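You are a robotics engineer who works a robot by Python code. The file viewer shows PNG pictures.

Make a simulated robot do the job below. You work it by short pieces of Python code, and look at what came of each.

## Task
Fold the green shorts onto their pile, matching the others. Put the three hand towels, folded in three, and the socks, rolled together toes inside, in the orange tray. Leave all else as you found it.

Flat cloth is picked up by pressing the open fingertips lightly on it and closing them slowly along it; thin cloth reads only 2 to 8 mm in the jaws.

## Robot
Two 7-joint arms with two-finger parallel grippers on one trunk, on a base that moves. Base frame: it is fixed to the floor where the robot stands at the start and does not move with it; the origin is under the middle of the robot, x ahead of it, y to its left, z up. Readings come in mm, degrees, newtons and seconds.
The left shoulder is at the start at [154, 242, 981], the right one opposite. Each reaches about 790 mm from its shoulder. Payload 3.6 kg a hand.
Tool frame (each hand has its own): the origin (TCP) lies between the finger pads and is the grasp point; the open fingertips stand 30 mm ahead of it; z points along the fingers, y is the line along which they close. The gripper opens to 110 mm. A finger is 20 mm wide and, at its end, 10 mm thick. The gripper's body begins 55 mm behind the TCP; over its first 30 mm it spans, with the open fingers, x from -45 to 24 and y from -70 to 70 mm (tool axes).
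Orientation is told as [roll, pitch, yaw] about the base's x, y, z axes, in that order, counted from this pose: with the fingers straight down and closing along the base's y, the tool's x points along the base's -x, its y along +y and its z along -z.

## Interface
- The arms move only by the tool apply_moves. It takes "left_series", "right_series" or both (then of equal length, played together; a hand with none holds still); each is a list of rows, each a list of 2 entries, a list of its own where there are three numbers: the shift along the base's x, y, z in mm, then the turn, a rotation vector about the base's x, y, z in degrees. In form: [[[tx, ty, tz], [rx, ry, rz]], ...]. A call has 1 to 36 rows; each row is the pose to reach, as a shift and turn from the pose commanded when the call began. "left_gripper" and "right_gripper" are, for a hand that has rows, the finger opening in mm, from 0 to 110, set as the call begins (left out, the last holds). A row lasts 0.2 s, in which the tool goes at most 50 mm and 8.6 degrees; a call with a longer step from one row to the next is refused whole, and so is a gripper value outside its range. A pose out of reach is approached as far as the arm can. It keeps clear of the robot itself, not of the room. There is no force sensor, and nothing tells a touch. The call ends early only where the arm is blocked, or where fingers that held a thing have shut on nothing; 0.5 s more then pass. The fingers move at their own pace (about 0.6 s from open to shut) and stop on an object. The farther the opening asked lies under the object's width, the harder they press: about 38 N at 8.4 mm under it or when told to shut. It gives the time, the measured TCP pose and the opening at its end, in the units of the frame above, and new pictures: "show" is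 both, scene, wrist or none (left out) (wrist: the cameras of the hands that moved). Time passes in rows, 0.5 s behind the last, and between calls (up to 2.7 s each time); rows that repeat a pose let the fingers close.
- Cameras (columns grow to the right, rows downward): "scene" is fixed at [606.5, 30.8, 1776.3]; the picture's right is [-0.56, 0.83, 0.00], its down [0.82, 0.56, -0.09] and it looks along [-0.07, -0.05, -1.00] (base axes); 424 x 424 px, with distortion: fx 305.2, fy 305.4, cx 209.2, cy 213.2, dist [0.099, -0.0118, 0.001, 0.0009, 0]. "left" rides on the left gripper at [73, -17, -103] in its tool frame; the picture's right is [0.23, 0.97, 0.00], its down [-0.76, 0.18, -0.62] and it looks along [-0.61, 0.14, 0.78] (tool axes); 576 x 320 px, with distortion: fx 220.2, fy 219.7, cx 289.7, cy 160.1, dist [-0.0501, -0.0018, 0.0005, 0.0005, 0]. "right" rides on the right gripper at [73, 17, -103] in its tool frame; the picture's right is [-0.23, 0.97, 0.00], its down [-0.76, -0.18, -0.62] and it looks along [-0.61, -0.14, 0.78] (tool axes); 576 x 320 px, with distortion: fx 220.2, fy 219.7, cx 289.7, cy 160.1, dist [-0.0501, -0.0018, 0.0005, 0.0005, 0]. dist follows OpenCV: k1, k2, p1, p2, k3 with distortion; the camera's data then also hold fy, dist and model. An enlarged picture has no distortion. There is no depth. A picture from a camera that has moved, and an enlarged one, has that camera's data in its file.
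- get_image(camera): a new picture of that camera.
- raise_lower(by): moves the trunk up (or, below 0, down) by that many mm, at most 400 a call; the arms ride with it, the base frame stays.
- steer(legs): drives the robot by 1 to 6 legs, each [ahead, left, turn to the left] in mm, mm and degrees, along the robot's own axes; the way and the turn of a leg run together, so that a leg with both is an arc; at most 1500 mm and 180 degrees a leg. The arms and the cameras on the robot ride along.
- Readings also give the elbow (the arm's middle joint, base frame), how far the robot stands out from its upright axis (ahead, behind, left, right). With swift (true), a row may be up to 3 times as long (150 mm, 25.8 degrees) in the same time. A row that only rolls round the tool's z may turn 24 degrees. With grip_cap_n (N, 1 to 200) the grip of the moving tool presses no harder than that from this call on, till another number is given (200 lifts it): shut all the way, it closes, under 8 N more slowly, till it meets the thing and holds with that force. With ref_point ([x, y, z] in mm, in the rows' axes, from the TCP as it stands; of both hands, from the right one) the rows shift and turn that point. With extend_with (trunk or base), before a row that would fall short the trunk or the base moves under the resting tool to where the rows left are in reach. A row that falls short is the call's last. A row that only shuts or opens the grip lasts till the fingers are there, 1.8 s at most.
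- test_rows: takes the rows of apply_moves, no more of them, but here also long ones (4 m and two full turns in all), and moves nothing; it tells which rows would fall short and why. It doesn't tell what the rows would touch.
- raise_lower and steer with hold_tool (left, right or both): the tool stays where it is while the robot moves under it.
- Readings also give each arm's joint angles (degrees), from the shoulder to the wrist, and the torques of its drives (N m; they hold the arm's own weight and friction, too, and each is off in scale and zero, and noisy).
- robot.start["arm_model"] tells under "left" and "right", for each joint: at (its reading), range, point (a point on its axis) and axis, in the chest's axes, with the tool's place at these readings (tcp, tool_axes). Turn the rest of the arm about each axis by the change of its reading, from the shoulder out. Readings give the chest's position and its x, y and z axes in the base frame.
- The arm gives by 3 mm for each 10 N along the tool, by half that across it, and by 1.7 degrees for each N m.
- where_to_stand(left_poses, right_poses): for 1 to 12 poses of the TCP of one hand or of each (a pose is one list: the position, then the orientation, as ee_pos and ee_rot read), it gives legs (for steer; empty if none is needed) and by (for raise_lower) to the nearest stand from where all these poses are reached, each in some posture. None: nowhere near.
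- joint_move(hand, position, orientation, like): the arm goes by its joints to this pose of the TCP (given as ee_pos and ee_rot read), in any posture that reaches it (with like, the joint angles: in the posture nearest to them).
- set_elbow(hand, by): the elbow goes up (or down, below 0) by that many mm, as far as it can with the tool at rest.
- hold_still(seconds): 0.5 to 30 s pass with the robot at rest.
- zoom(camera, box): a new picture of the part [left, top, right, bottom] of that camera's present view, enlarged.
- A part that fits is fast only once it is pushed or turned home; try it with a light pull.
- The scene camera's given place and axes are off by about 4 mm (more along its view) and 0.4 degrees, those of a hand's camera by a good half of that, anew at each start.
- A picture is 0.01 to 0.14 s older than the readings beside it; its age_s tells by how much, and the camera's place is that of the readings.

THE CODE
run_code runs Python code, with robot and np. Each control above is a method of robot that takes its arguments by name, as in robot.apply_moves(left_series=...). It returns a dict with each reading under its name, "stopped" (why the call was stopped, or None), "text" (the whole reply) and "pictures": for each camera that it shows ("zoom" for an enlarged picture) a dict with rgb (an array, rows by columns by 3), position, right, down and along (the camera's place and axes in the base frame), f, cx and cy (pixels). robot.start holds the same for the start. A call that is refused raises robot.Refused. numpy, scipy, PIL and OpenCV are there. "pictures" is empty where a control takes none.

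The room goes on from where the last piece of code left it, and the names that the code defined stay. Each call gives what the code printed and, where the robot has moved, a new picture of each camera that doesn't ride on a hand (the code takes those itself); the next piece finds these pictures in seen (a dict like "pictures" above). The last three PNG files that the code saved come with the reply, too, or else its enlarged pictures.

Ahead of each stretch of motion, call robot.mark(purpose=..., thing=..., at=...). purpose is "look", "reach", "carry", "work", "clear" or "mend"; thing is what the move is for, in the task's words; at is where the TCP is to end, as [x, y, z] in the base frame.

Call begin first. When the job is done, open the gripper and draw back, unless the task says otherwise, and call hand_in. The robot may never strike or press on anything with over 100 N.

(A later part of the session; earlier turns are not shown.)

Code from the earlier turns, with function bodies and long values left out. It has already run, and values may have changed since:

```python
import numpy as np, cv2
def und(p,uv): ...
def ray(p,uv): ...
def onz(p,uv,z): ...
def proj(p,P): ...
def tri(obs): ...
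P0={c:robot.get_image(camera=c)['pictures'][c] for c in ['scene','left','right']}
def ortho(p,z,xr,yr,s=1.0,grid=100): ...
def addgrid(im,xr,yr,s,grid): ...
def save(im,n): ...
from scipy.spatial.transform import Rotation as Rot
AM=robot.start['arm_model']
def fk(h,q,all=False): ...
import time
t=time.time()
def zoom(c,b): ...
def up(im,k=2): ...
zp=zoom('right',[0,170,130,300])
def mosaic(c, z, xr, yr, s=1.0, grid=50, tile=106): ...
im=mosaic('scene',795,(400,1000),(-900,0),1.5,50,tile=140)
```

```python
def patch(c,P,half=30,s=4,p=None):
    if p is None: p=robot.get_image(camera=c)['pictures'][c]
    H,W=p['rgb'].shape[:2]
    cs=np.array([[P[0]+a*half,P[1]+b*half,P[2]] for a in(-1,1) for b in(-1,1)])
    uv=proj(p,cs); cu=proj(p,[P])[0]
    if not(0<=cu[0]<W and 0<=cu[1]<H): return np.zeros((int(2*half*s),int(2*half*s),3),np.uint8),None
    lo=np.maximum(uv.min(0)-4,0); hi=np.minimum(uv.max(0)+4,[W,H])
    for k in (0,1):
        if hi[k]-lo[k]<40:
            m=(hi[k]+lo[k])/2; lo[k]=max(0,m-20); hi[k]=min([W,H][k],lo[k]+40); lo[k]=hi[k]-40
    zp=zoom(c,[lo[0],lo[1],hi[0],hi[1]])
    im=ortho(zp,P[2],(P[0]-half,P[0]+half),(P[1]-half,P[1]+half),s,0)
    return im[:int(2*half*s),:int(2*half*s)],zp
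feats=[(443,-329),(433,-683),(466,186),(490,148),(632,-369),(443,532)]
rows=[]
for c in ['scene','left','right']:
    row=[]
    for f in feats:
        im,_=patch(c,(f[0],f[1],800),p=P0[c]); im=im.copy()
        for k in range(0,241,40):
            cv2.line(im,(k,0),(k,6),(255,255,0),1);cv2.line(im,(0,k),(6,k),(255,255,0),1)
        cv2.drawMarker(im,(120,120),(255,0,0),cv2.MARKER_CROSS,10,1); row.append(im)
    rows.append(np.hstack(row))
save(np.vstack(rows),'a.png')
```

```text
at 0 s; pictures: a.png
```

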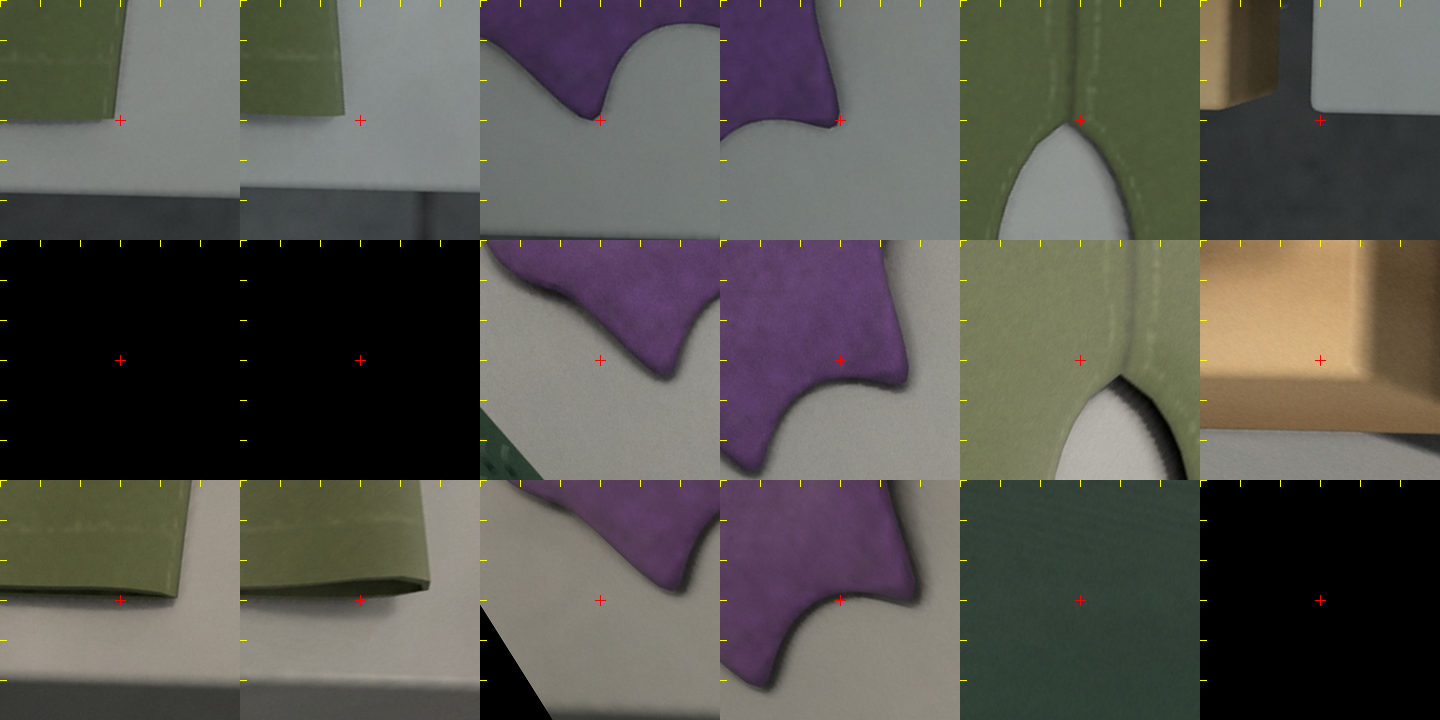

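```python
from scipy.optimize import least_squares
px={'scene':[(114,118),(344,114),(594,119),(835,127),(1066,122)],
    'left':[None,None,(668,377),(905,384),(1120,376)],
    'right':[(177,596),(429,586),(679,591),(916,600),None]}
OBS=[] # (camkey, cam dict, feature key, ray)
for ri,c in enumerate(['scene','left','right']):
    for k,u in enumerate(px[c]):
        if u is None: continue
        P=np.array([feats[k][0]+30-(u[1]-240*ri)/4,feats[k][1]+30-(u[0]-240*k)/4,800])
        d=P-P0[c]['position']; OBS.append((c,np.array(P0[c]['position']),k,d/np.linalg.norm(d)))
def BA(OBS,dzf,verbose=True):
    cams=sorted(set(o[0] for o in OBS)); fs=sorted(set(o[2] for o in OBS),key=str)
    x0=np.zeros(6*len(cams)+2*len(fs)+1); x0[-1]=797
    for j,f in enumerate(fs):
        o=[o for o in OBS if o[2]==f][0]; P=o[1]+o[3]*(800-o[1][2])/o[3][2]; x0[6*len(cams)+2*j:6*len(cams)+2*j+2]=P[:2]
    def res(x):
        r=[]
        for c,o,f,d in OBS:
            i=cams.index(c); j=fs.index(f); e=x[6*i:6*i+6]
            P=np.r_[x[6*len(cams)+2*j:6*len(cams)+2*j+2],x[-1]+dzf.get(f,2.5)]
            r+=list(np.cross(P-o-e[:3],Rot.from_rotvec(np.radians(e[3:])).apply(d))/0.8)
        for i,c in enumerate(cams):
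            sg=[4,4,6,.4,.4,.4] if c=='scene' else [2.5,2.5,2.5,.25,.25,.25]
            r+=list(x[6*i:6*i+6]/sg)
        return np.array(r)
    s=least_squares(res,x0); cov=np.linalg.inv(s.jac.T@s.jac)
    out={c:s.x[6*i:6*i+6] for i,c in enumerate(cams)}
    if verbose:
        for c in cams: print(c,out[c].round(2))
        print('table z',s.x[-1].round(1),'+-',np.sqrt(cov[-1,-1]).round(1),'cost',round(s.cost,1))
        print({f:s.x[6*len(cams)+2*j:6*len(cams)+2*j+2].round(1).tolist() for j,f in enumerate(fs)})
    return out,s.x[-1]
corr,ZT=BA(OBS,{4:5})
SC=corr['scene']
def fix(p,e):
    q=dict(p); R=Rot.from_rotvec(np.radians(e[3:])); q['position']=np.array(p['position'])+e[:3]
    for k in('right','down','along'): q[k]=R.apply(np.array(p[k]))
    return q
def pic(c):
    p=robot.get_image(camera=c)['pictures'][c]; return fix(p,SC) if c=='scene' else p
def zoom(c,b):
    p=robot.zoom(camera=c,box=[int(v) for v in b])['pictures']['zoom']; return fix(p,SC) if c=='scene' else p
def mosaic(c,z,xr,yr,s=1.0,grid=50,tile=120):
    p=pic(c); H,W=p['rgb'].shape[:2]
    xs=np.arange(xr[1],xr[0],-1/s); ys=np.arange(yr[1],yr[0],-1/s)
    X,Y=np.meshgrid(xs,ys,indexing='ij'); P=np.stack([X.ravel(),Y.ravel(),np.full(X.size,z)],1)
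    uv=proj(p,P); out=cv2.remap(p['rgb'],uv[:,0].reshape(X.shape).astype(np.float32),uv[:,1].reshape(X.shape).astype(np.float32),cv2.INTER_CUBIC).reshape(-1,3)
    ok=(uv[:,0]>=0)&(uv[:,0]<W)&(uv[:,1]>=0)&(uv[:,1]<H)
    u0,v0=np.floor(uv[ok].min(0)); u1,v1=np.ceil(uv[ok].max(0))
    nu=max(1,int(np.ceil((u1-u0)/tile))); nv=max(1,int(np.ceil((v1-v0)/tile)))
    us=np.linspace(u0,u1,nu+1); vs=np.linspace(v0,v1,nv+1)
    for i in range(nu):
        for j in range(nv):
            m=ok&(uv[:,0]>=us[i])&(uv[:,0]<=us[i+1])&(uv[:,1]>=vs[j])&(uv[:,1]<=vs[j+1])
            if m.sum()<20: continue
            try: zp=zoom(c,[max(0,us[i]-6),max(0,vs[j]-6),min(W,us[i+1]+6),min(H,vs[j+1]+6)])
            except Exception as e: continue
            w=proj(zp,P).astype(np.float32); h_,w_=zp['rgb'].shape[:2]
            m&=(w[:,0]>=1)&(w[:,0]<w_-2)&(w[:,1]>=1)&(w[:,1]<h_-2)
            o=cv2.remap(zp['rgb'],w[:,0].reshape(X.shape),w[:,1].reshape(X.shape),cv2.INTER_LINEAR).reshape(-1,3)
            out[m]=o[m]
    out=out.reshape(X.shape+(3,))
    if c=='scene': out=(255*(out/255.)**0.75).astype(np.uint8)
    return addgrid(out,xr,yr,s,grid) if grid else out
save(mosaic('scene',ZT+3,(400,1000),(-900,0),1.5,50,tile=140),'b.png')
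```

```text
left [ 1.47  1.25  0.93  0.09 -0.09  0.05]
right [-1.68 -0.18 -0.72  0.19  0.11  0.08]
scene [ 0.53 -2.74 -1.17 -0.65 -0.11  0.03]
table z 793.0 +- 3.4 cost 3.9
{0: [444.4, -343.8], 1: [435.5, -701.4], 2: [468.3, 173.6], 3: [490.5, 135.5], 4: [634.2, -381.7]}
at 0 s; pictures: b.png
```

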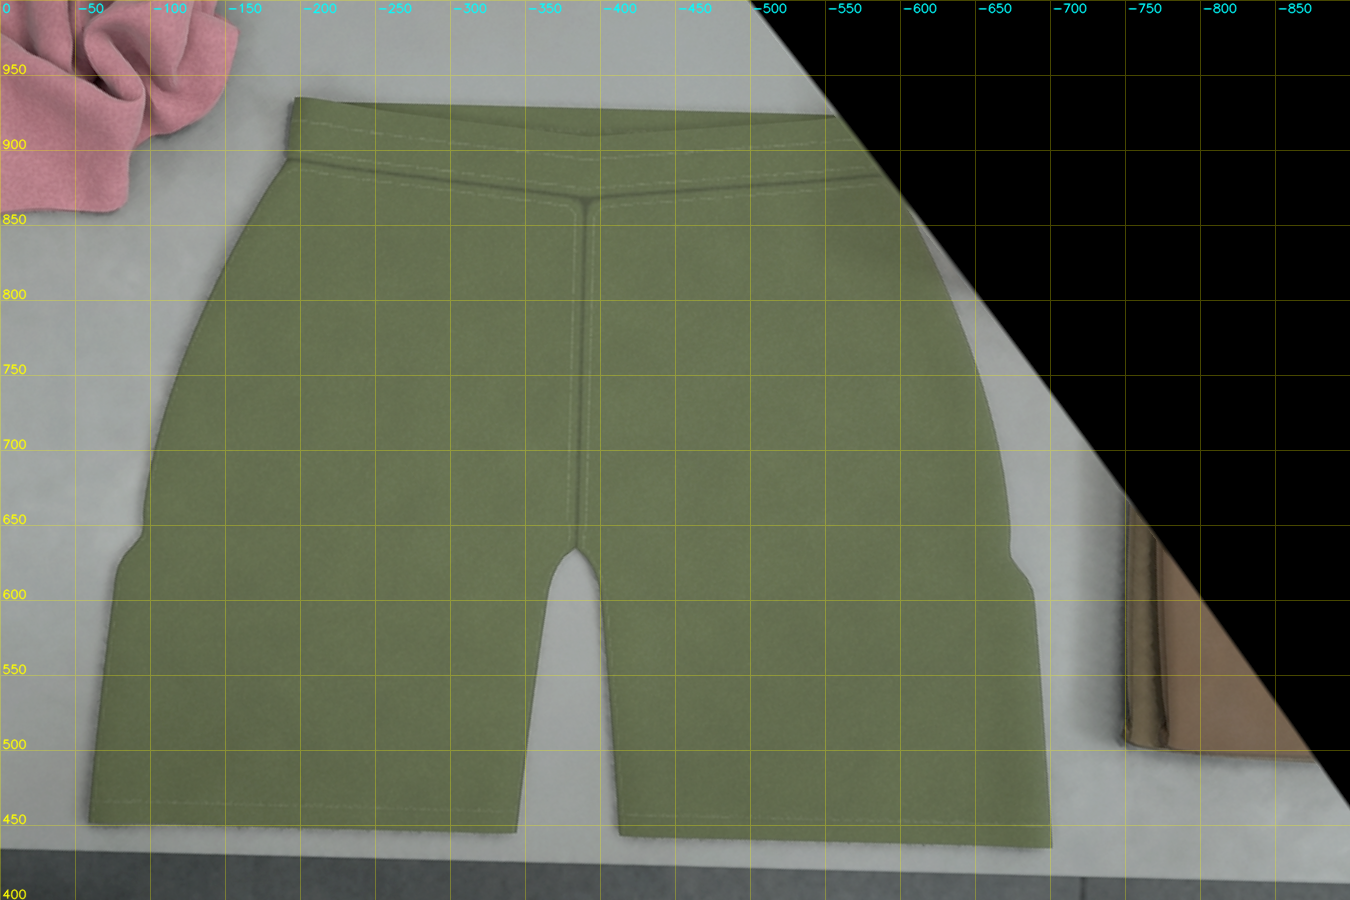

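```python
from scipy.spatial.transform import Slerp
R0=Rot.from_matrix(np.diag([-1.,1,-1]))
def E(r,p,y): return Rot.from_euler('xyz',[r,p,y],degrees=True)
def eul(R): return R.as_euler('xyz',degrees=True).round(1)
def zdir(R): return R.apply([0,0,-1.])
def ydir(R): return R.apply([0,1.,0])
def tcp(tip,R): return np.array(tip,float)-30*zdir(R)   # TCP for a fingertip place
ST=dict(robot.start); CMD={}
def sync(h=None):
    for k in ([h] if h else ['left','right']): CMD[k]=(np.array(ST[k+'_ee_pos'],float),E(*ST[k+'_ee_rot']))
sync()
def brief(r,torque=False):
    print('t',r['time'],'stopped',r['stopped'],'base',r['robot x, y, heading'])
    for h in('left','right'):
        R=E(*r[h+'_ee_rot']); tip=np.array(r[h+'_ee_pos'])+30*zdir(R)
        print(' ',h,'tip',tip.round(1),r[h+'_ee_rot'],'w',r[h+'_width'],'q',np.round(r[h+'_joint angles']).astype(int).tolist(),r[h+'_joint torques'] if torque else '')
def rel(h,poses):
    p0,Rr=CMD[h]; return [[(np.array(p)-p0).tolist(),(R*Rr.inv()).as_rotvec(degrees=True).tolist()] for p,R in poses]
def dense(W,v=42,a=7.5):
    # W: hand -> list of (tip,R[,v]); returns hand -> list of (tcp,R)
    hs=list(W); n=max(len(W[h]) for h in hs); out={h:[] for h in hs}
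    cur={h:(CMD[h][0]+30*zdir(CMD[h][1]),CMD[h][1]) for h in hs}
    for i in range(n):
        tg={h:W[h][min(i,len(W[h])-1)] for h in hs}; k=1
        for h in hs:
            vv=tg[h][2] if len(tg[h])>2 else v
            d=max(np.linalg.norm(np.array(tg[h][0])-cur[h][0]),np.linalg.norm(tcp(tg[h][0],tg[h][1])-tcp(*cur[h])))
            k=max(k,int(np.ceil(d/vv-1e-6)),int(np.ceil(np.degrees((tg[h][1]*cur[h][1].inv()).magnitude())/a-1e-6)))
        for h in hs:
            rv=(tg[h][1]*cur[h][1].inv()).as_rotvec()
            for j in range(1,k+1):
                R=Rot.from_rotvec(rv*j/k)*cur[h][1]; t=cur[h][0]+(np.array(tg[h][0])-cur[h][0])*j/k
                out[h].append((tcp(t,R),R))
            cur[h]=(np.array(tg[h][0],float),tg[h][1])
    return out
def test(L=None,Rr=None,base=None):
    # base: hypothetical (x,y,heading); poses are carried over to the present stand
    kw={}
    for h,W in(('left',L),('right',Rr)):
        if not W: continue
        ps=[(tcp(w[0],w[1]),w[1]) for w in W]
        if base is not None:
            bs=base if isinstance(base,list) else [base]*len(ps); b0=ST['robot x, y, heading']; o=[]
            for (p,R),b in zip(ps,bs):
                T=E(0,0,b0[2]-b[2]); o.append((T.apply(p-[b[0],b[1],0])+[b0[0],b0[1],0],T*R))
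            ps=o
        kw[h+'_series']=rel(h,ps)
    if len(kw)==2:
        n=max(map(len,kw.values()))
        for k in kw: kw[k]=kw[k]+[kw[k][-1]]*(n-len(kw[k]))
    return robot.test_rows(**kw)['text']
def go(L=None,Rr=None,lg=None,rg=None,v=42,a=7.5,cap=None,check=True,show=None,quiet=False,torque=False,**extra):
    global ST
    W={h:w for h,w in(('left',L),('right',Rr)) if w}; D=dense(W,v,a); n=len(next(iter(D.values())))
    if check and n>2:
        idx=sorted(set(np.linspace(0,n-1,min(n,36)).round().astype(int)))
        t=robot.test_rows(**{h+'_series':rel(h,[D[h][i] for i in idx]) for h in D})['text']
        if 'fall short' in t: print('NOT RUN:',t); raise RuntimeError('out of reach')
    for i in range(0,n,36):
        kw={h+'_series':rel(h,D[h][i:i+36]) for h in D}
        if i==0:
            if lg is not None: kw['left_gripper']=float(lg)
            if rg is not None: kw['right_gripper']=float(rg)
            if cap is not None: kw['grip_cap_n']=cap
        r=robot.apply_moves(**kw,**extra); ST=r
        if r['stopped']:
            print(r['text'][:600]); sync(); break
        for h in D: CMD[h]=D[h][i:i+36][-1]
    if not quiet: brief(r,torque)
    return r
def here(h): return (CMD[h][0]+30*zdir(CMD[h][1]),CMD[h][1])
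def drive(x,y,hd,**kw):
    global ST
    b=ST['robot x, y, heading']; d=E(0,0,-b[2]).apply([x-b[0],y-b[1],0]); dh=hd-b[2]
    if abs(dh)>0.5:  # a leg with a turn is an arc
        th=np.radians(dh); d=E(0,0,-dh/2).apply(d)*(th/2)/np.sin(th/2)
    r=robot.steer(legs=[[float(d[0]),float(d[1]),float(dh)]],**kw); ST=r; sync(); brief(r); return r
z=795
for hd,bx,y0,y1,pit in[(0,110,-130,-540,-25),(15,130,-200,-600,-15),(25,140,-300,-680,-10),(20,130,-250,-640,-15)]:
    for yl in(0,):
        L=[((478,-88,z+60),E(0,0,yl)),((478,-88,z),E(0,0,yl)),((474,-200,z+170),E(0,0,yl)),((470,-560,z+150),E(0,0,yl)),((464,-660,z+10),E(25,0,yl))]
        Rr=[((905,-222,z+60),E(0,pit,0)),((905,-222,z),E(0,pit,0)),((903,-270,z+100),E(0,pit,0)),((900,-520,z+90),E(0,pit,0)),((897,-548,z+10),E(25,pit,0))]
        print(hd,bx,test(L,Rr,[(bx,y0,hd)]*3+[(bx,y1,hd)]*2)[:900],'\n')
```

```text
0 110 left hand would fall short: row 5 (row 5: the arm would meet the other arm; short by 129.0 mm and 18.0 degrees; no clear posture reaches the last pose from here; it does with the base -71.0 mm ahead and -71.0 to the left; it does with the tool turned by [-30.0, 0.0, 0.0] degrees about the base axes; with extend_with the robot looks for a place from which the rows are in reach)
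right hand would fall short: row 4 (row 4: joint 7 at its end (1 is at the shoulder); short by 27.0 mm and 0.0 degrees; another posture of the arm reaches the last pose; with extend_with the robot looks for a place from which the rows are in reach) 

15 130 left hand would fall short: row 5 (row 5: the arm would meet the other arm; short by 63.0 mm and 8.0 degrees; no clear posture reaches the last pose from here; it does with the base -71.0 mm ahead and -71.0 to the left and the trunk moved by 150.0; with extend_with the robot looks for a place from which the rows are in reach) 

25 140 left hand would fall short: row 5 (row 5: the arm would meet the robot's body; short by 74.0 mm and 10.0 degrees; no clear posture reaches the last pose from here; it does with the base -71.0 mm ahead and -71.0 to the left and the trunk moved by 150.0; with extend_with the robot looks for a place from which the rows are in reach) 

20 130 left hand would fall short: row 5 (row 5: joint 2 at its end (1 is at the shoulder); short by 47.0 mm and 7.0 degrees; no clear posture reaches the last pose from here; it does with the base -71.0 mm ahead and -71.0 to the left and the trunk moved by 150.0; with extend_with the robot looks for a place from which the rows are in reach)
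at 0 s; pictures: scene
```

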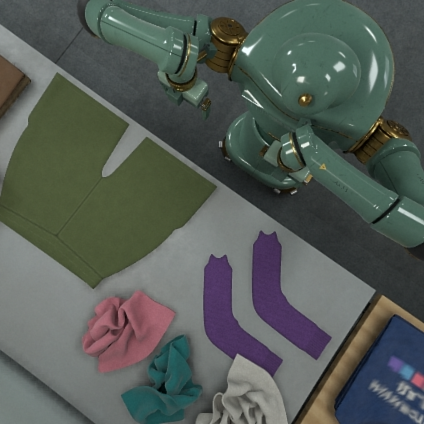

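```python
for hd,bx,y0,y1,pit in[(15,130,-200,-620,-15),(20,130,-250,-660,-15),(25,140,-300,-700,-10),(25,130,-300,-740,-15),(30,130,-340,-760,-10)]:
    for yl in(0,):
        L=[((478,-88,z+60),E(0,0,yl)),((478,-88,z),E(0,0,yl)),((474,-200,z+170),E(0,0,yl)),((470,-560,z+150),E(0,0,yl)),((464,-660,z+10),E(0,0,yl)),((464,-700,z+10),E(0,0,yl))]
        Rr=[((905,-222,z+60),E(0,pit,0)),((905,-222,z),E(0,pit,0)),((903,-270,z+100),E(0,pit,0)),((900,-520,z+90),E(0,pit,0)),((897,-548,z+10),E(20,pit,0)),((897,-600,z+10),E(20,pit,0))]
        print(hd,bx,test(L,Rr,[(bx,y0,hd)]*3+[(bx,y1,hd)]*3)[:900],'\n')
```

```text
15 130 left hand would fall short: row 5 (row 5: the arm would meet the robot's body; short by 30.0 mm and 0.0 degrees; the last pose is in reach with the trunk moved by 100.0 mm; with extend_with the robot looks for a place from which the rows are in reach) 

20 130 left hand would fall short: row 5, 6 (row 5: the arm would meet the robot's body; short by 47.0 mm and 0.0 degrees; the last pose is in reach with the trunk moved by -50.0 mm; with extend_with the robot looks for a place from which the rows are in reach) 

25 140 left hand would fall short: row 5, 6 (row 5: the arm would meet the robot's body; short by 59.0 mm and 0.0 degrees; the last pose is in reach with the trunk moved by 100.0 mm; with extend_with the robot looks for a place from which the rows are in reach) 

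25 130 left hand would fall short: row 5, 6 (row 5: the arm would meet the robot's body; short by 24.0 mm and 0.0 degrees; the last pose is in reach with the trunk moved by -100.0 mm; with extend_with the robot looks for a place from which the rows are in reach)
right hand would fall short: row 4 (row 4: joint 7 at its end (1 is at the shoulder); short by 19.0 mm and 0.0 degrees; another posture of the arm reaches the last pose; with extend_with the robot looks for a place from which the rows are in reach) 

30 130 left hand would fall short: row 5, 6 (row 5: the arm would meet the robot's body; short by 9.0 mm and 0.0 degrees; the last pose is in reach with the trunk moved by -100.0 mm; with extend_with the robot looks for a place from which the rows are in reach)
right hand would fall short: row 4 (row 4: joint 7 at its end (1 is at the shoulder); short by 31.0 mm and 0.0 degrees; another posture of the arm reaches the last pose; with extend_with the robot looks for a place from which the rows are in reach)
at 0 s; pictures: scene
```

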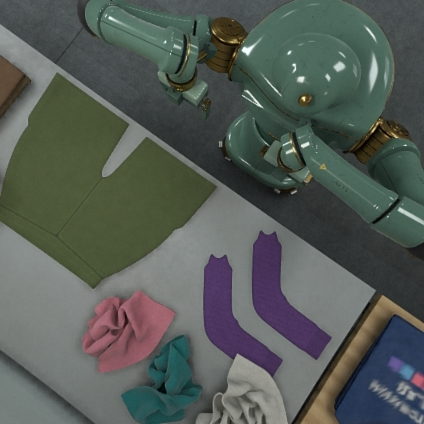

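```python
for hd,bx,y0,y1,pit,pl,rl in[(15,130,-200,-620,-15,15,0),(20,130,-250,-660,-15,15,0),(20,130,-250,-660,-15,20,10),(15,110,-200,-620,-22,10,0),(15,110,-200,-620,-22,15,10),(15,110,-200,-640,-22,15,20),(10,100,-160,-600,-25,15,10)]:
    for yl in(0,):
        L=[((478,-88,z+60),E(0,0,yl)),((478,-88,z),E(0,0,yl)),((474,-200,z+170),E(0,pl/2,yl)),((470,-560,z+150),E(0,pl,yl)),((464,-660,z+10),E(rl,pl,yl)),((464,-700,z+10),E(0,pl,yl))]
        Rr=[((905,-222,z+60),E(0,pit,0)),((905,-222,z),E(0,pit,0)),((903,-270,z+100),E(0,pit,0)),((900,-520,z+90),E(0,pit,0)),((897,-548,z+10),E(20,pit,0)),((897,-600,z+10),E(20,pit,0))]
        print(hd,bx,pl,rl,test(L,Rr,[(bx,y0,hd)]*3+[(bx,y1,hd)]*3)[:600],'\n')
```

```text
15 130 15 0 left hand would fall short: row 3, 4, 5 (row 3: joint 5 at its end (1 is at the shoulder); short by 20.0 mm and 1.0 degrees; the last pose is in reach with the trunk moved by 100.0 mm; with extend_with the robot looks for a place from which the rows are in reach) 

20 130 15 0 left hand would fall short: row 3, 4, 5 (row 3: joint 5 at its end (1 is at the shoulder); short by 26.0 mm and 1.0 degrees; the last pose is in reach with the trunk moved by 100.0 mm; with extend_with the robot looks for a place from which the rows are in reach) 

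20 130 20 10 left hand would fall short: row 3, 4, 5 (row 3: joint 5 at its end (1 is at the shoulder); short by 37.0 mm and 2.0 degrees; the last pose is in reach with the trunk moved by 50.0 mm; with extend_with the robot looks for a place from which the rows are in reach) 

15 110 10 0 left hand would fall short: row 3, 4 (row 3: joint 5 at its end (1 is at the shoulder); short by 7.0 mm and 1.0 degrees; the last pose is in reach with the trunk moved by 100.0 mm; with extend_with the robot looks for a place from which the rows are in reach) 

15 110 15 10 left hand would fall short: row 3, 4, 5 (row 3: joint 5 at its end (1 is at the shoulder); short by 19.0 mm and 1.0 degrees; the last pose is in reach with the trunk moved by 50.0 mm; with extend_with the robot looks for a place from which the rows are in reach) 

15 110 15 20 left hand would fall short: row 3, 4, 5 (row 3: joint 5 at its end (1 is at the shoulder); short by 19.0 mm and 1.0 degrees; the last pose is in reach with the trunk moved by 50.0 mm; with extend_with the robot looks for a place from which the rows are in reach) 

10 100 15 10 left hand would fall short: row 3, 4, 5 (row 3: joint 5 at its end (1 is at the shoulder); short by 15.0 mm and 1.0 degrees; another posture of the arm reaches the last pose; with extend_with the robot looks for a place from which the rows are in reach)
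right hand would fall short: row 4 (row 4: the arm would meet the other arm; short by 16.0 mm and 0.0 degrees; another posture of the arm reaches the last pose; with extend_with the robot looks for a place from which the rows are in reach)
at 0 s; pictures: scene
```

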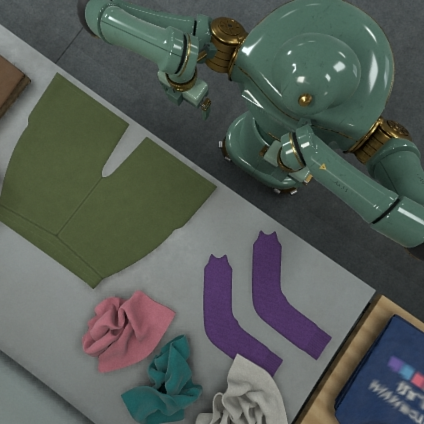

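```python
def chest(st=None):
    st=st or ST; return np.array(st['chest axes']).T,np.array(st['chest position'])
def ik(h,p,R,q0,ch=None,w=0.02,elbow=None):
    C,c0=ch or chest(); pt=C.T@(np.array(p)-c0); Rt=C.T@(R*R0).as_matrix()
    rg=np.array(AM[h]['range'])
    def f(q):
        a,b,pts=fk(h,q,True)
        r=[a-pt,np.degrees(Rot.from_matrix(b@Rt.T).as_rotvec())*4,w*(q-q0)]
        if elbow is not None: r.append([0.2*((C@pts[3]+c0)[2]-elbow)])
        return np.concatenate(r)
    s=least_squares(f,np.clip(q0,rg[:,0]+1,rg[:,1]-1),bounds=(rg[:,0],rg[:,1]),max_nfev=80)
    pts=fk(h,s.x,True)[2]@C.T+c0
    return s.x,np.linalg.norm(s.fun[:6]),pts
rng=np.random.default_rng(0)
for h,p,ez in(('left',(400,90,885),1100),('left',(340,-60,835),1100),('left',(600,200,830),1080),('left',(500,200,1100),1220),('right',(740,-100,880),1030),('right',(500,-200,830),1100)):
    sols=[]
    for k in range(14):
        q0=np.array(ST[h+'_joint angles'],float); q0[4:]=rng.uniform(-160,160,3)
        q,e,pts=ik(h,p,E(0,0,0),q0,w=0.001,elbow=ez)
        if e<1 and not any(np.abs(q-s).max()<15 for s in sols): sols.append(q); print(h,p,q.round(),pts[3].round(),pts[5].round())
```

```text
left (400, 90, 885) [ 138.   31.  -94.  131.  -98.  100. -113.] [ 410.  378. 1100.] [ 400.   90. 1075.]
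left (400, 90, 885) [ 138.   31.  -94.  131.  143. -100.  128.] [ 410.  378. 1100.] [ 400.   90. 1075.]
left (340, -60, 835) [135.  -2. -96. 119. -98.  87. -88.] [ 441.  201. 1100.] [ 340.  -60. 1025.]
left (340, -60, 835) [135.  -2. -96. 119. 133. -87. 142.] [ 441.  201. 1100.] [ 340.  -60. 1025.]
left (600, 200, 830) [ 137.   36. -118.   95.  136.  -91.   78.] [ 403.  404. 1080.] [ 600.  200. 1020.]
left (600, 200, 830) [ 137.   36. -118.   95.  -98.   91. -155.] [ 403.  404. 1080.] [ 600.  200. 1020.]
right (500, -200, 830) [ 146.   44. -123.  120.  -98.   86. -139.] [ 363. -442. 1100.] [ 500. -200. 1020.]
right (500, -200, 830) [ 146.   44. -123.  120.  132.  -86.   91.] [ 363. -442. 1100.] [ 500. -200. 1020.]
right (500, -200, 830) [ -34.  136.   57.  120.  -98.   86. -139.] [ 363. -442. 1100.] [ 500. -200. 1020.]
at 0 s; pictures: none, as the robot has not moved
```

```python
robot.mark(purpose='reach',thing='green shorts',at=[478,-88,825])
ST=robot.raise_lower(by=150); sync(); print(ST['text'])
for hd,bx,y0,y1,pit,pl,rl in[(15,190,-200,-620,-15,0,0),(15,190,-200,-620,-15,15,10),(20,190,-250,-660,-15,15,0),(20,190,-250,-660,-15,20,15),(15,170,-200,-620,-22,10,0),(15,170,-200,-640,-22,15,20),(10,170,-160,-600,-25,15,10)]:
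    for yl in(0,):
        L=[((478,-88,z+60),E(0,0,yl)),((478,-88,z),E(0,0,yl)),((474,-200,z+170),E(0,pl/2,yl)),((470,-560,z+150),E(0,pl,yl)),((464,-660,z+10),E(rl,pl,yl)),((464,-700,z+10),E(0,pl,yl))]
        Rr=[((905,-222,z+60),E(0,pit,0)),((905,-222,z),E(0,pit,0)),((903,-270,z+100),E(0,pit,0)),((900,-520,z+90),E(0,pit,0)),((897,-548,z+10),E(20,pit,0)),((897,-600,z+10),E(20,pit,0))]
        print(hd,bx,pl,rl,test(L,Rr,[(bx,y0,hd)]*3+[(bx,y1,hd)]*3)[:600],'\n')
save(up(zoom('scene',[200,0,424,224])['rgb']),'z0.png')
```

```text
time: 2.4
left_ee_pos: [342.2, 71.1, 1106.4]
left_ee_rot: [-0.2, 0.2, 0.4]
left_width: 110.0
left_joint angles: [148.1, 26.2, -104.4, 121.6, 157.9, -91.9, 112.9]
left_joint torques: [10.1, -0.18, 4.81, -4.19, 0.07, -0.11, -0.17]
left_elbow: [294.9, 354.2, 1343.0]
right_ee_pos: [341.5, -238.2, 1146.2]
right_ee_rot: [0.2, -0.4, 0.2]
right_width: 110.0
right_joint angles: [130.0, 58.5, -77.9, 126.9, -107.7, 138.5, -157.1]
right_joint torques: [13.71, -1.96, 4.42, -2.71, 0.05, -0.03, -0.03]
right_elbow: [251.0, -492.8, 1230.1]
trunk travel left (down, up): [-251.0, 512.0]
robot x, y, heading: [2.7, -0.8, 0.1]
stands out: [400.0, 270.0, 420.0, 560.0]
chest position: [71.6, -0.1, 1137.5]
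chest axes: [[0.9806, 0.0, -0.1961], [0.0, 1.0, 0.0001], [0.1961, -0.0001, 0.9806]]
15 190 0 0 left hand would fall short: row 1, 3, 4, 5, 6 (row 1: the arm would meet the robot's body; short by 3.0 mm and 0.0 degrees; another posture of the arm reaches the last pose; with extend_with the robot looks for a place from which the rows are in reach) 

15 190 15 10 left hand would fall short: row 1, 3, 4, 5, 6 (row 1: the arm would meet the robot's body; short by 3.0 mm and 0.0 degrees; another posture of the arm reaches the last pose; with extend_with the robot looks for a place from which the rows are in reach) 

20 190 15 0 left hand would fall short: row 3 (row 3: the arm would meet the robot's body; short by 76.0 mm and 3.0 degrees; another posture of the arm reaches the last pose; with extend_with the robot looks for a place from which the rows are in reach) 

20 190 20 15 every row is in reach 

15 170 10 0 every row is in reach 

15 170 15 20 every row is in reach 

10 170 15 10 every row is in reach
at 2 s; pictures: scene, z0.png
```

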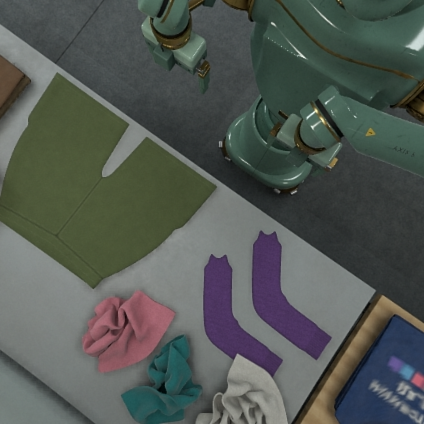

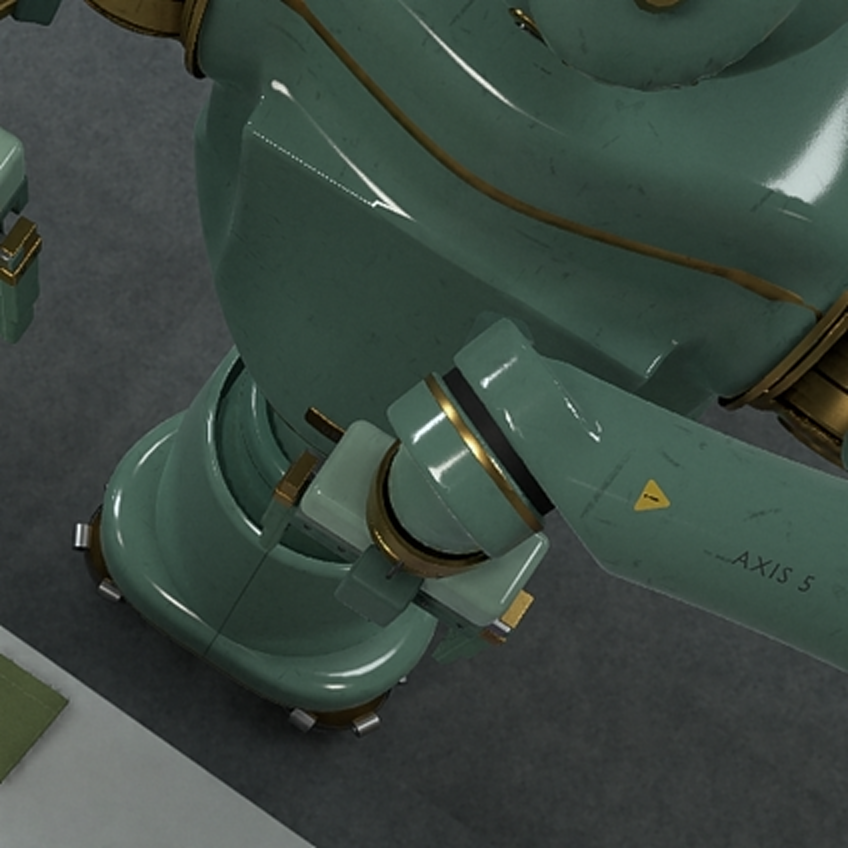

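```python
P1={c:pic(c) for c in('scene','left','right')}
save(up(P1['right']['rgb']),'right.png')
save(mosaic('right',828,(400,1100),(-1300,-600),1.3,50),'a.png')
print(onz(P1['scene'],[(285,111)],800).round(),onz(P1['scene'],[(285,111)],900).round())
```

```text
[[124. -15. 800.]] [[174. -11. 900.]]
at 2 s; pictures: right.png, a.png
```

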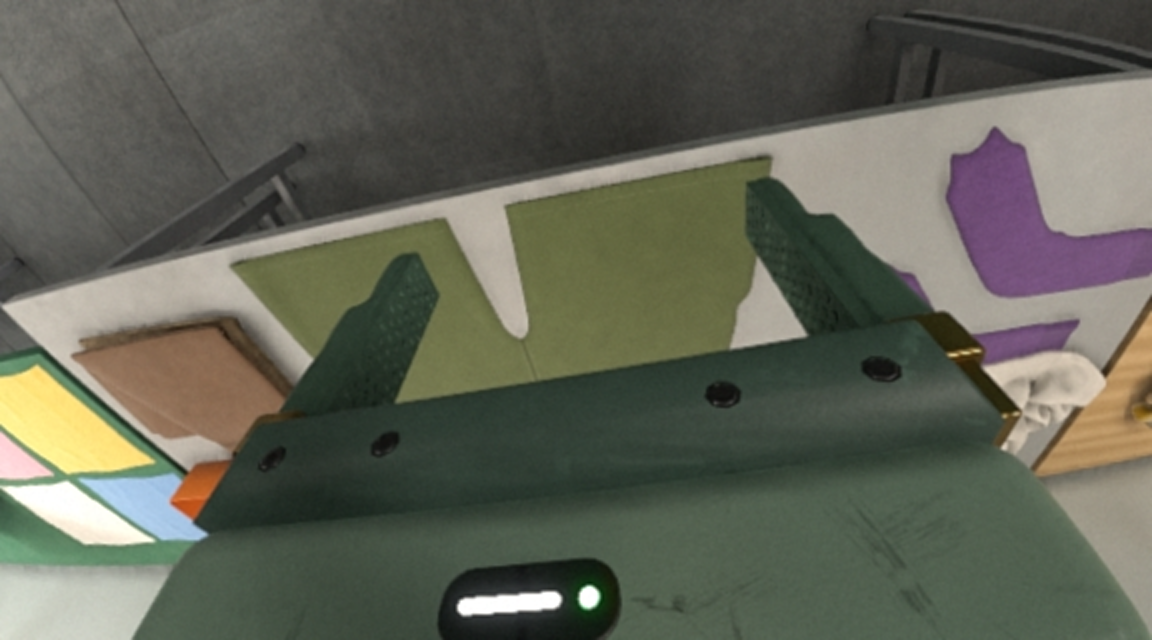

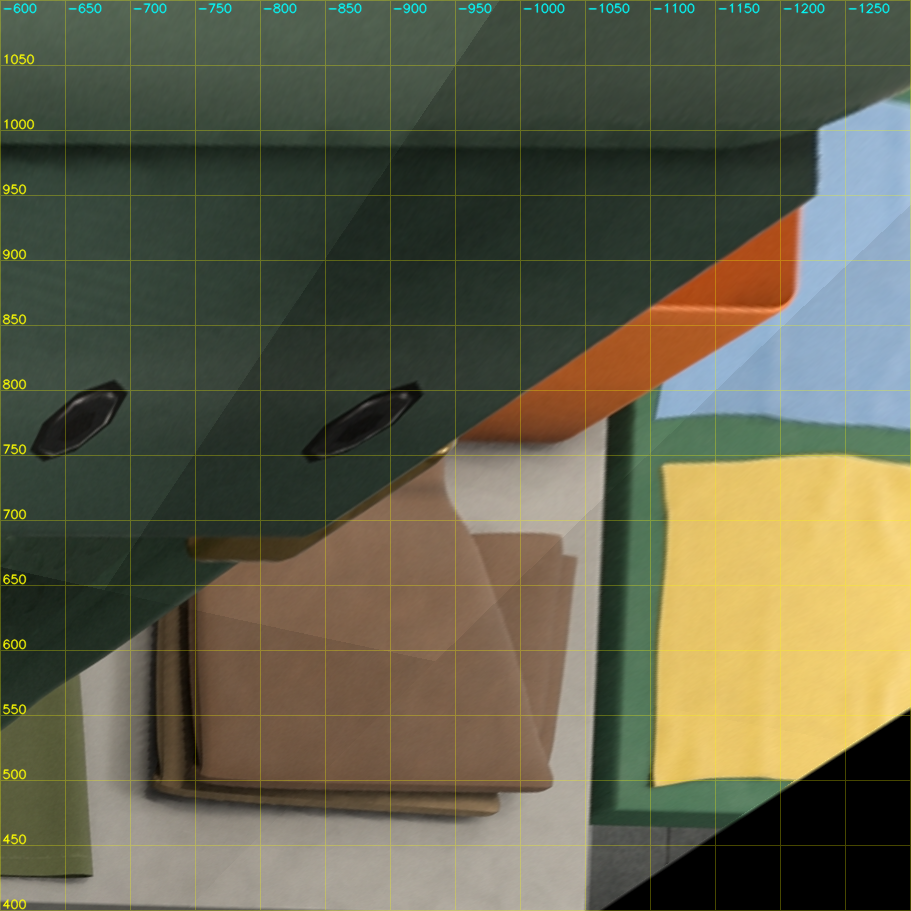

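```python
robot.mark(purpose='reach',thing='green shorts',at=[474,-92,825])
drive(175,-215,15)
P2={c:pic(c) for c in('left','right')}
z=793
go([((455,-95,z+170),E(0,0,0)),((474,-92,z+45),E(0,0,-3))],[((800,-250,z+190),E(0,-14,0)),((914,-223,z+45),E(0,-20,0))],lg=44,rg=44,torque=True)
P3={c:pic(c) for c in('left','right')}
save(np.vstack([up(P3['left']['rgb']),up(P3['right']['rgb'])]),'w.png')
```

```text
t 5.0 stopped None base [170.6, -216.2, 15.0]
  left tip [ 482.5  -63.1 1076.9] [-0.1, 0.2, 15.0] w 110.0 q [148, 26, -104, 121, 158, -92, 113] 
  right tip [ 559.4 -361.6 1116.7] [0.2, -0.5, 14.8] w 110.0 q [130, 58, -78, 127, -108, 138, -157] 
t 8.2 stopped None base [170.6, -216.2, 15.0]
  left tip [473.6 -91.7 838.1] [0.0, 0.2, -3.0] w 44.2 q [116, 13, -119, 128, 106, -72, 114] [12.03, 0.98, 5.19, 0.08, -0.05, -0.06, -0.1]
  right tip [ 913.5 -223.4  839. ] [-0.2, -19.8, 0.1] w 44.2 q [92, 18, -89, 51, -136, 84, -152] [26.77, 0.84, 4.69, -0.09, -0.31, -0.27, -0.04]
at 8 s; pictures: scene, w.png
```

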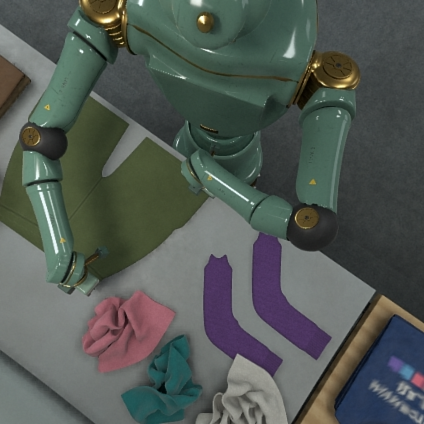

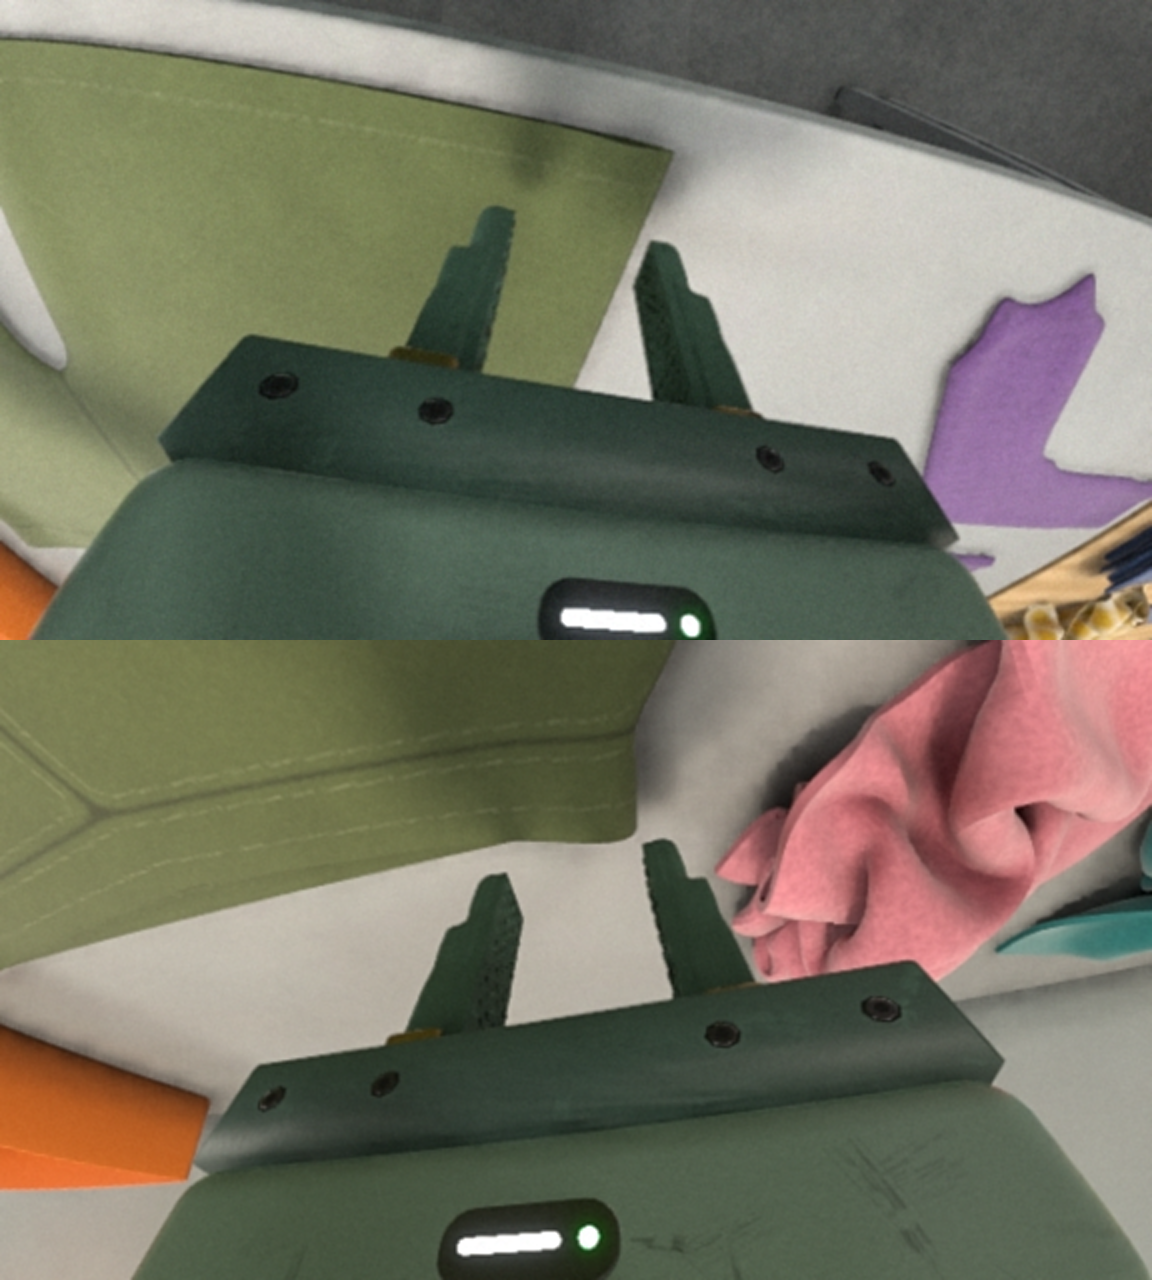

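```python
def mark_tips(im,h,xr,yr,s,w=None,pose=None):
    t,R=pose or (np.array(ST[h+'_ee_pos'])+30*zdir(E(*ST[h+'_ee_rot'])),E(*ST[h+'_ee_rot'])); w=ST[h+'_width'] if w is None else w
    for sg in(-1,1):
        c=[t+R.apply([a,sg*(w/2+b),0]) for a,b in((-10,0),(10,0),(10,10),(-10,10))]
        pts=np.array([[(yr[1]-q[1])*s,(xr[1]-q[0])*s] for q in c]).round().astype(np.int32)
        cv2.polylines(im,[pts],True,(255,0,0),1,cv2.LINE_AA)
    return im
a=mark_tips(mosaic('left',796,(420,560),(-160,-20),4,20,tile=200),'left',(420,560),(-160,-20),4)
b=mark_tips(mosaic('right',796,(840,980),(-290,-150),4,20,tile=200),'right',(840,980),(-290,-150),4)
c=ortho(P2['left'],796,(420,560),(-160,-20),4,20); d=ortho(P1['right'],796,(420,560),(-160,-20),4,20)
save(np.vstack([np.hstack([a,b]),np.hstack([c,d])]),'a.png')
print(P3['left']['position'],P2['left']['position'])
im=np.hstack([up(zoom('left',[210,80,390,180])['rgb'],1),up(zoom('right',[196,80,376,180])['rgb'],1)]); save(im,'b.png')
for h,uv in(('left',[(513/2,209/2),(652/2,240/2),(634/2,287/2)]),('right',[(505/2,(873-640)/2),(523/2,(920-640)/2),(644/2,(842-640)/2)])):
    p=P3[h]; R=E(*ST[h+'_ee_rot'])*R0; o=R.inv().apply(p['position']-np.array(ST[h+'_ee_pos'])); d=R.inv().apply(ray(p,uv))
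    print(h,(o+d*((30-o[2])/d[:,2])[:,None]).round(1))
```

```text
[ 400.4 -105.3  971.6] [ 417.1  -98.4 1210.6]
left [[  9.4 -24.6  30. ]
 [  8.9  22.8  30. ]
 [-11.   22.6  30. ]]
right [[ 12.7 -23.4  30. ]
 [ -6.7 -23.3  30. ]
 [ 12.9  23.4  30. ]]
at 8 s; pictures: a.png, b.png
```

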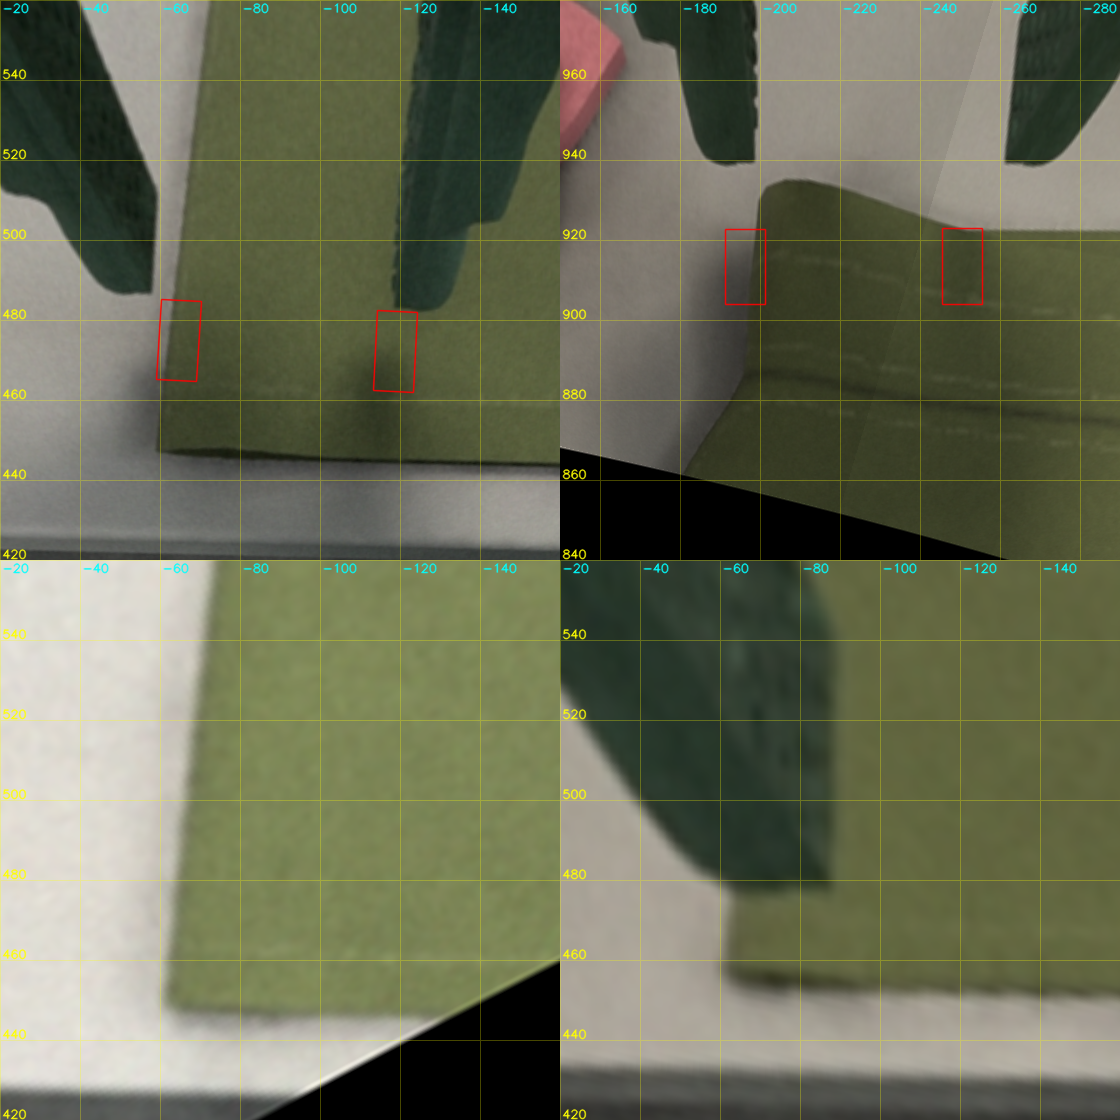

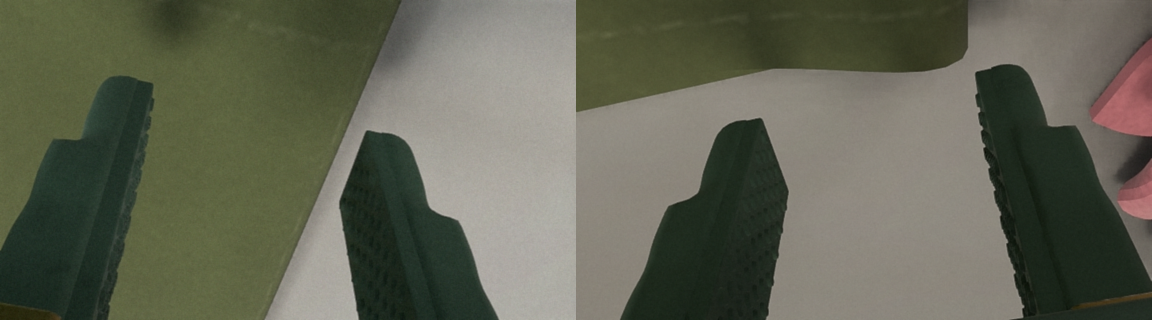

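```python
def jac(h,st=None):
    st=st or ST; q=np.array(st[h+'_joint angles'],float); C,c0=chest(st); J=np.zeros((3,7))
    def tip(q):
        p,R=fk(h,q); return C@(p+30*R[:,2])
    for i in range(7):
        d=np.zeros(7); d[i]=0.1; J[:,i]=(tip(q+d)-tip(q-d))/np.radians(0.2)/1000
    return J
def tq(h,st=None): return np.array((st or ST)[h+'_joint torques'])
def force(h,t0):
    J=jac(h); dt=tq(h)-t0
    return -(J[2]@dt)/(J[2]@J[2])     # upward force on the tips
RL=E(0,0,-3); RR=E(0,-20,0)
go([((471,-92,812),RL),((471,-92,803),RL)],[((907,-227,815),RR),((907,-227,806),RR)],v=20,torque=True)
t0={h:tq(h) for h in('left','right')}
go([((471,-92,798),RL)],[((907,-227,801),RR)],torque=True)
print({h:round(force(h,t0[h]),1) for h in t0})
save(np.hstack([zoom('left',[180,60,420,194])['rgb'],zoom('right',[166,60,406,194])['rgb']]),'w.png')
```

```text
t 9.6 stopped None base [170.7, -216.2, 15.0]
  left tip [471.1 -91.7 803.4] [0.0, 0.2, -2.9] w 44.2 q [111, 12, -122, 126, 99, -70, 116] [12.04, 0.71, 5.21, 0.53, 0.08, -0.1, -0.14]
  right tip [ 906.2 -226.8  806.1] [0.0, -20.0, 0.1] w 44.2 q [88, 19, -89, 53, -137, 80, -149] [27.55, 0.56, 4.78, -0.06, -0.28, -0.23, -0.04]
t 10.4 stopped None base [170.7, -216.2, 15.0]
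  left tip [470.7 -92.2 800.5] [-0.2, 0.2, -2.9] w 44.2 q [111, 12, -122, 126, 99, -70, 116] [10.25, 0.2, 4.26, 0.66, 0.06, 0.06, -0.16]
  right tip [ 906.  -226.7  802.1] [0.0, -20.0, 0.1] w 44.2 q [88, 18, -89, 52, -137, 80, -149] [26.07, 0.26, 4.59, -0.35, -0.06, -0.23, -0.04]
{'left': np.float64(5.8), 'right': np.float64(2.2)}
at 10 s; pictures: scene, w.png
```

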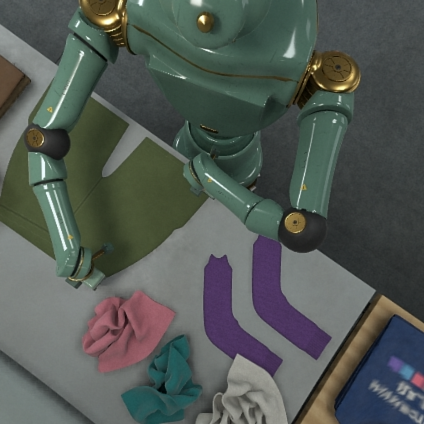

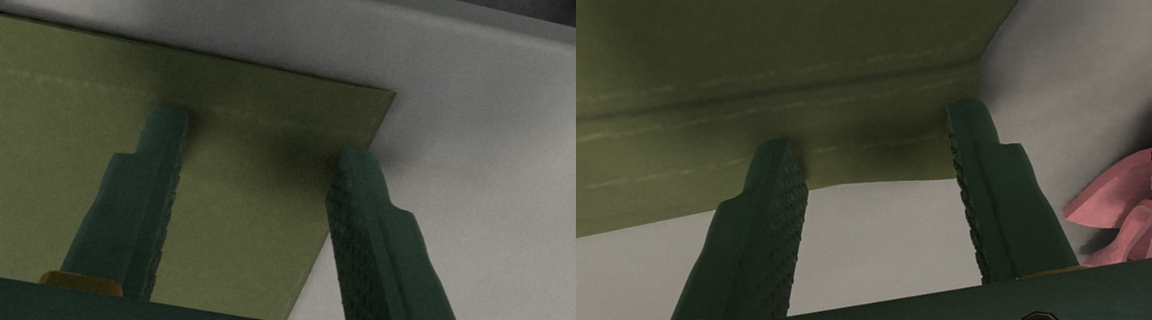

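```python
robot.mark(purpose='work',thing='green shorts',at=[471,-92,828])
go([((471,-92,798),RL)],[((907,-227,799),RR)],torque=True)
print({h:round(force(h,t0[h]),1) for h in t0})
go([here('left')]*6,[here('right')]*6,lg=0,rg=0,cap=7,check=False,torque=True)
def wz(name='w.png',hs=('left','right')):
    ims=[]
    for h in hs:
        ims.append(np.hstack([pic(h)['rgb'],zoom(h,[200,60,400,171] if h=='left' else [180,60,380,171])['rgb'][:320,:576]]))
    save(np.vstack(ims),name)
wz()
```

```text
t 10.8 stopped None base [170.7, -216.2, 15.0]
  left tip [470.6 -92.3 800.6] [-0.2, 0.1, -2.9] w 44.2 q [111, 12, -122, 126, 99, -70, 116] [10.0, -0.21, 4.17, 0.49, 0.07, 0.05, -0.13]
  right tip [ 906.4 -226.5  801.6] [0.0, -20.0, 0.1] w 44.2 q [88, 18, -89, 52, -137, 79, -149] [25.04, 0.3, 4.03, -0.08, -0.1, -0.2, -0.04]
{'left': np.float64(6.7), 'right': np.float64(3.9)}
t 14.8 stopped None base [170.7, -216.2, 15.0]
  left tip [470.8 -92.3 800.3] [-0.4, -0.1, -3.0] w 6.4 q [111, 12, -122, 126, 98, -70, 116] [9.61, 0.45, 3.23, 0.84, 0.17, -0.13, -0.12]
  right tip [ 905.6 -226.4  801.7] [-0.2, -19.8, 0.3] w 6.4 q [88, 18, -89, 52, -137, 80, -149] [25.11, 1.45, 3.76, -0.41, -0.45, -0.32, -0.02]
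at 15 s; pictures: scene, w.png
```

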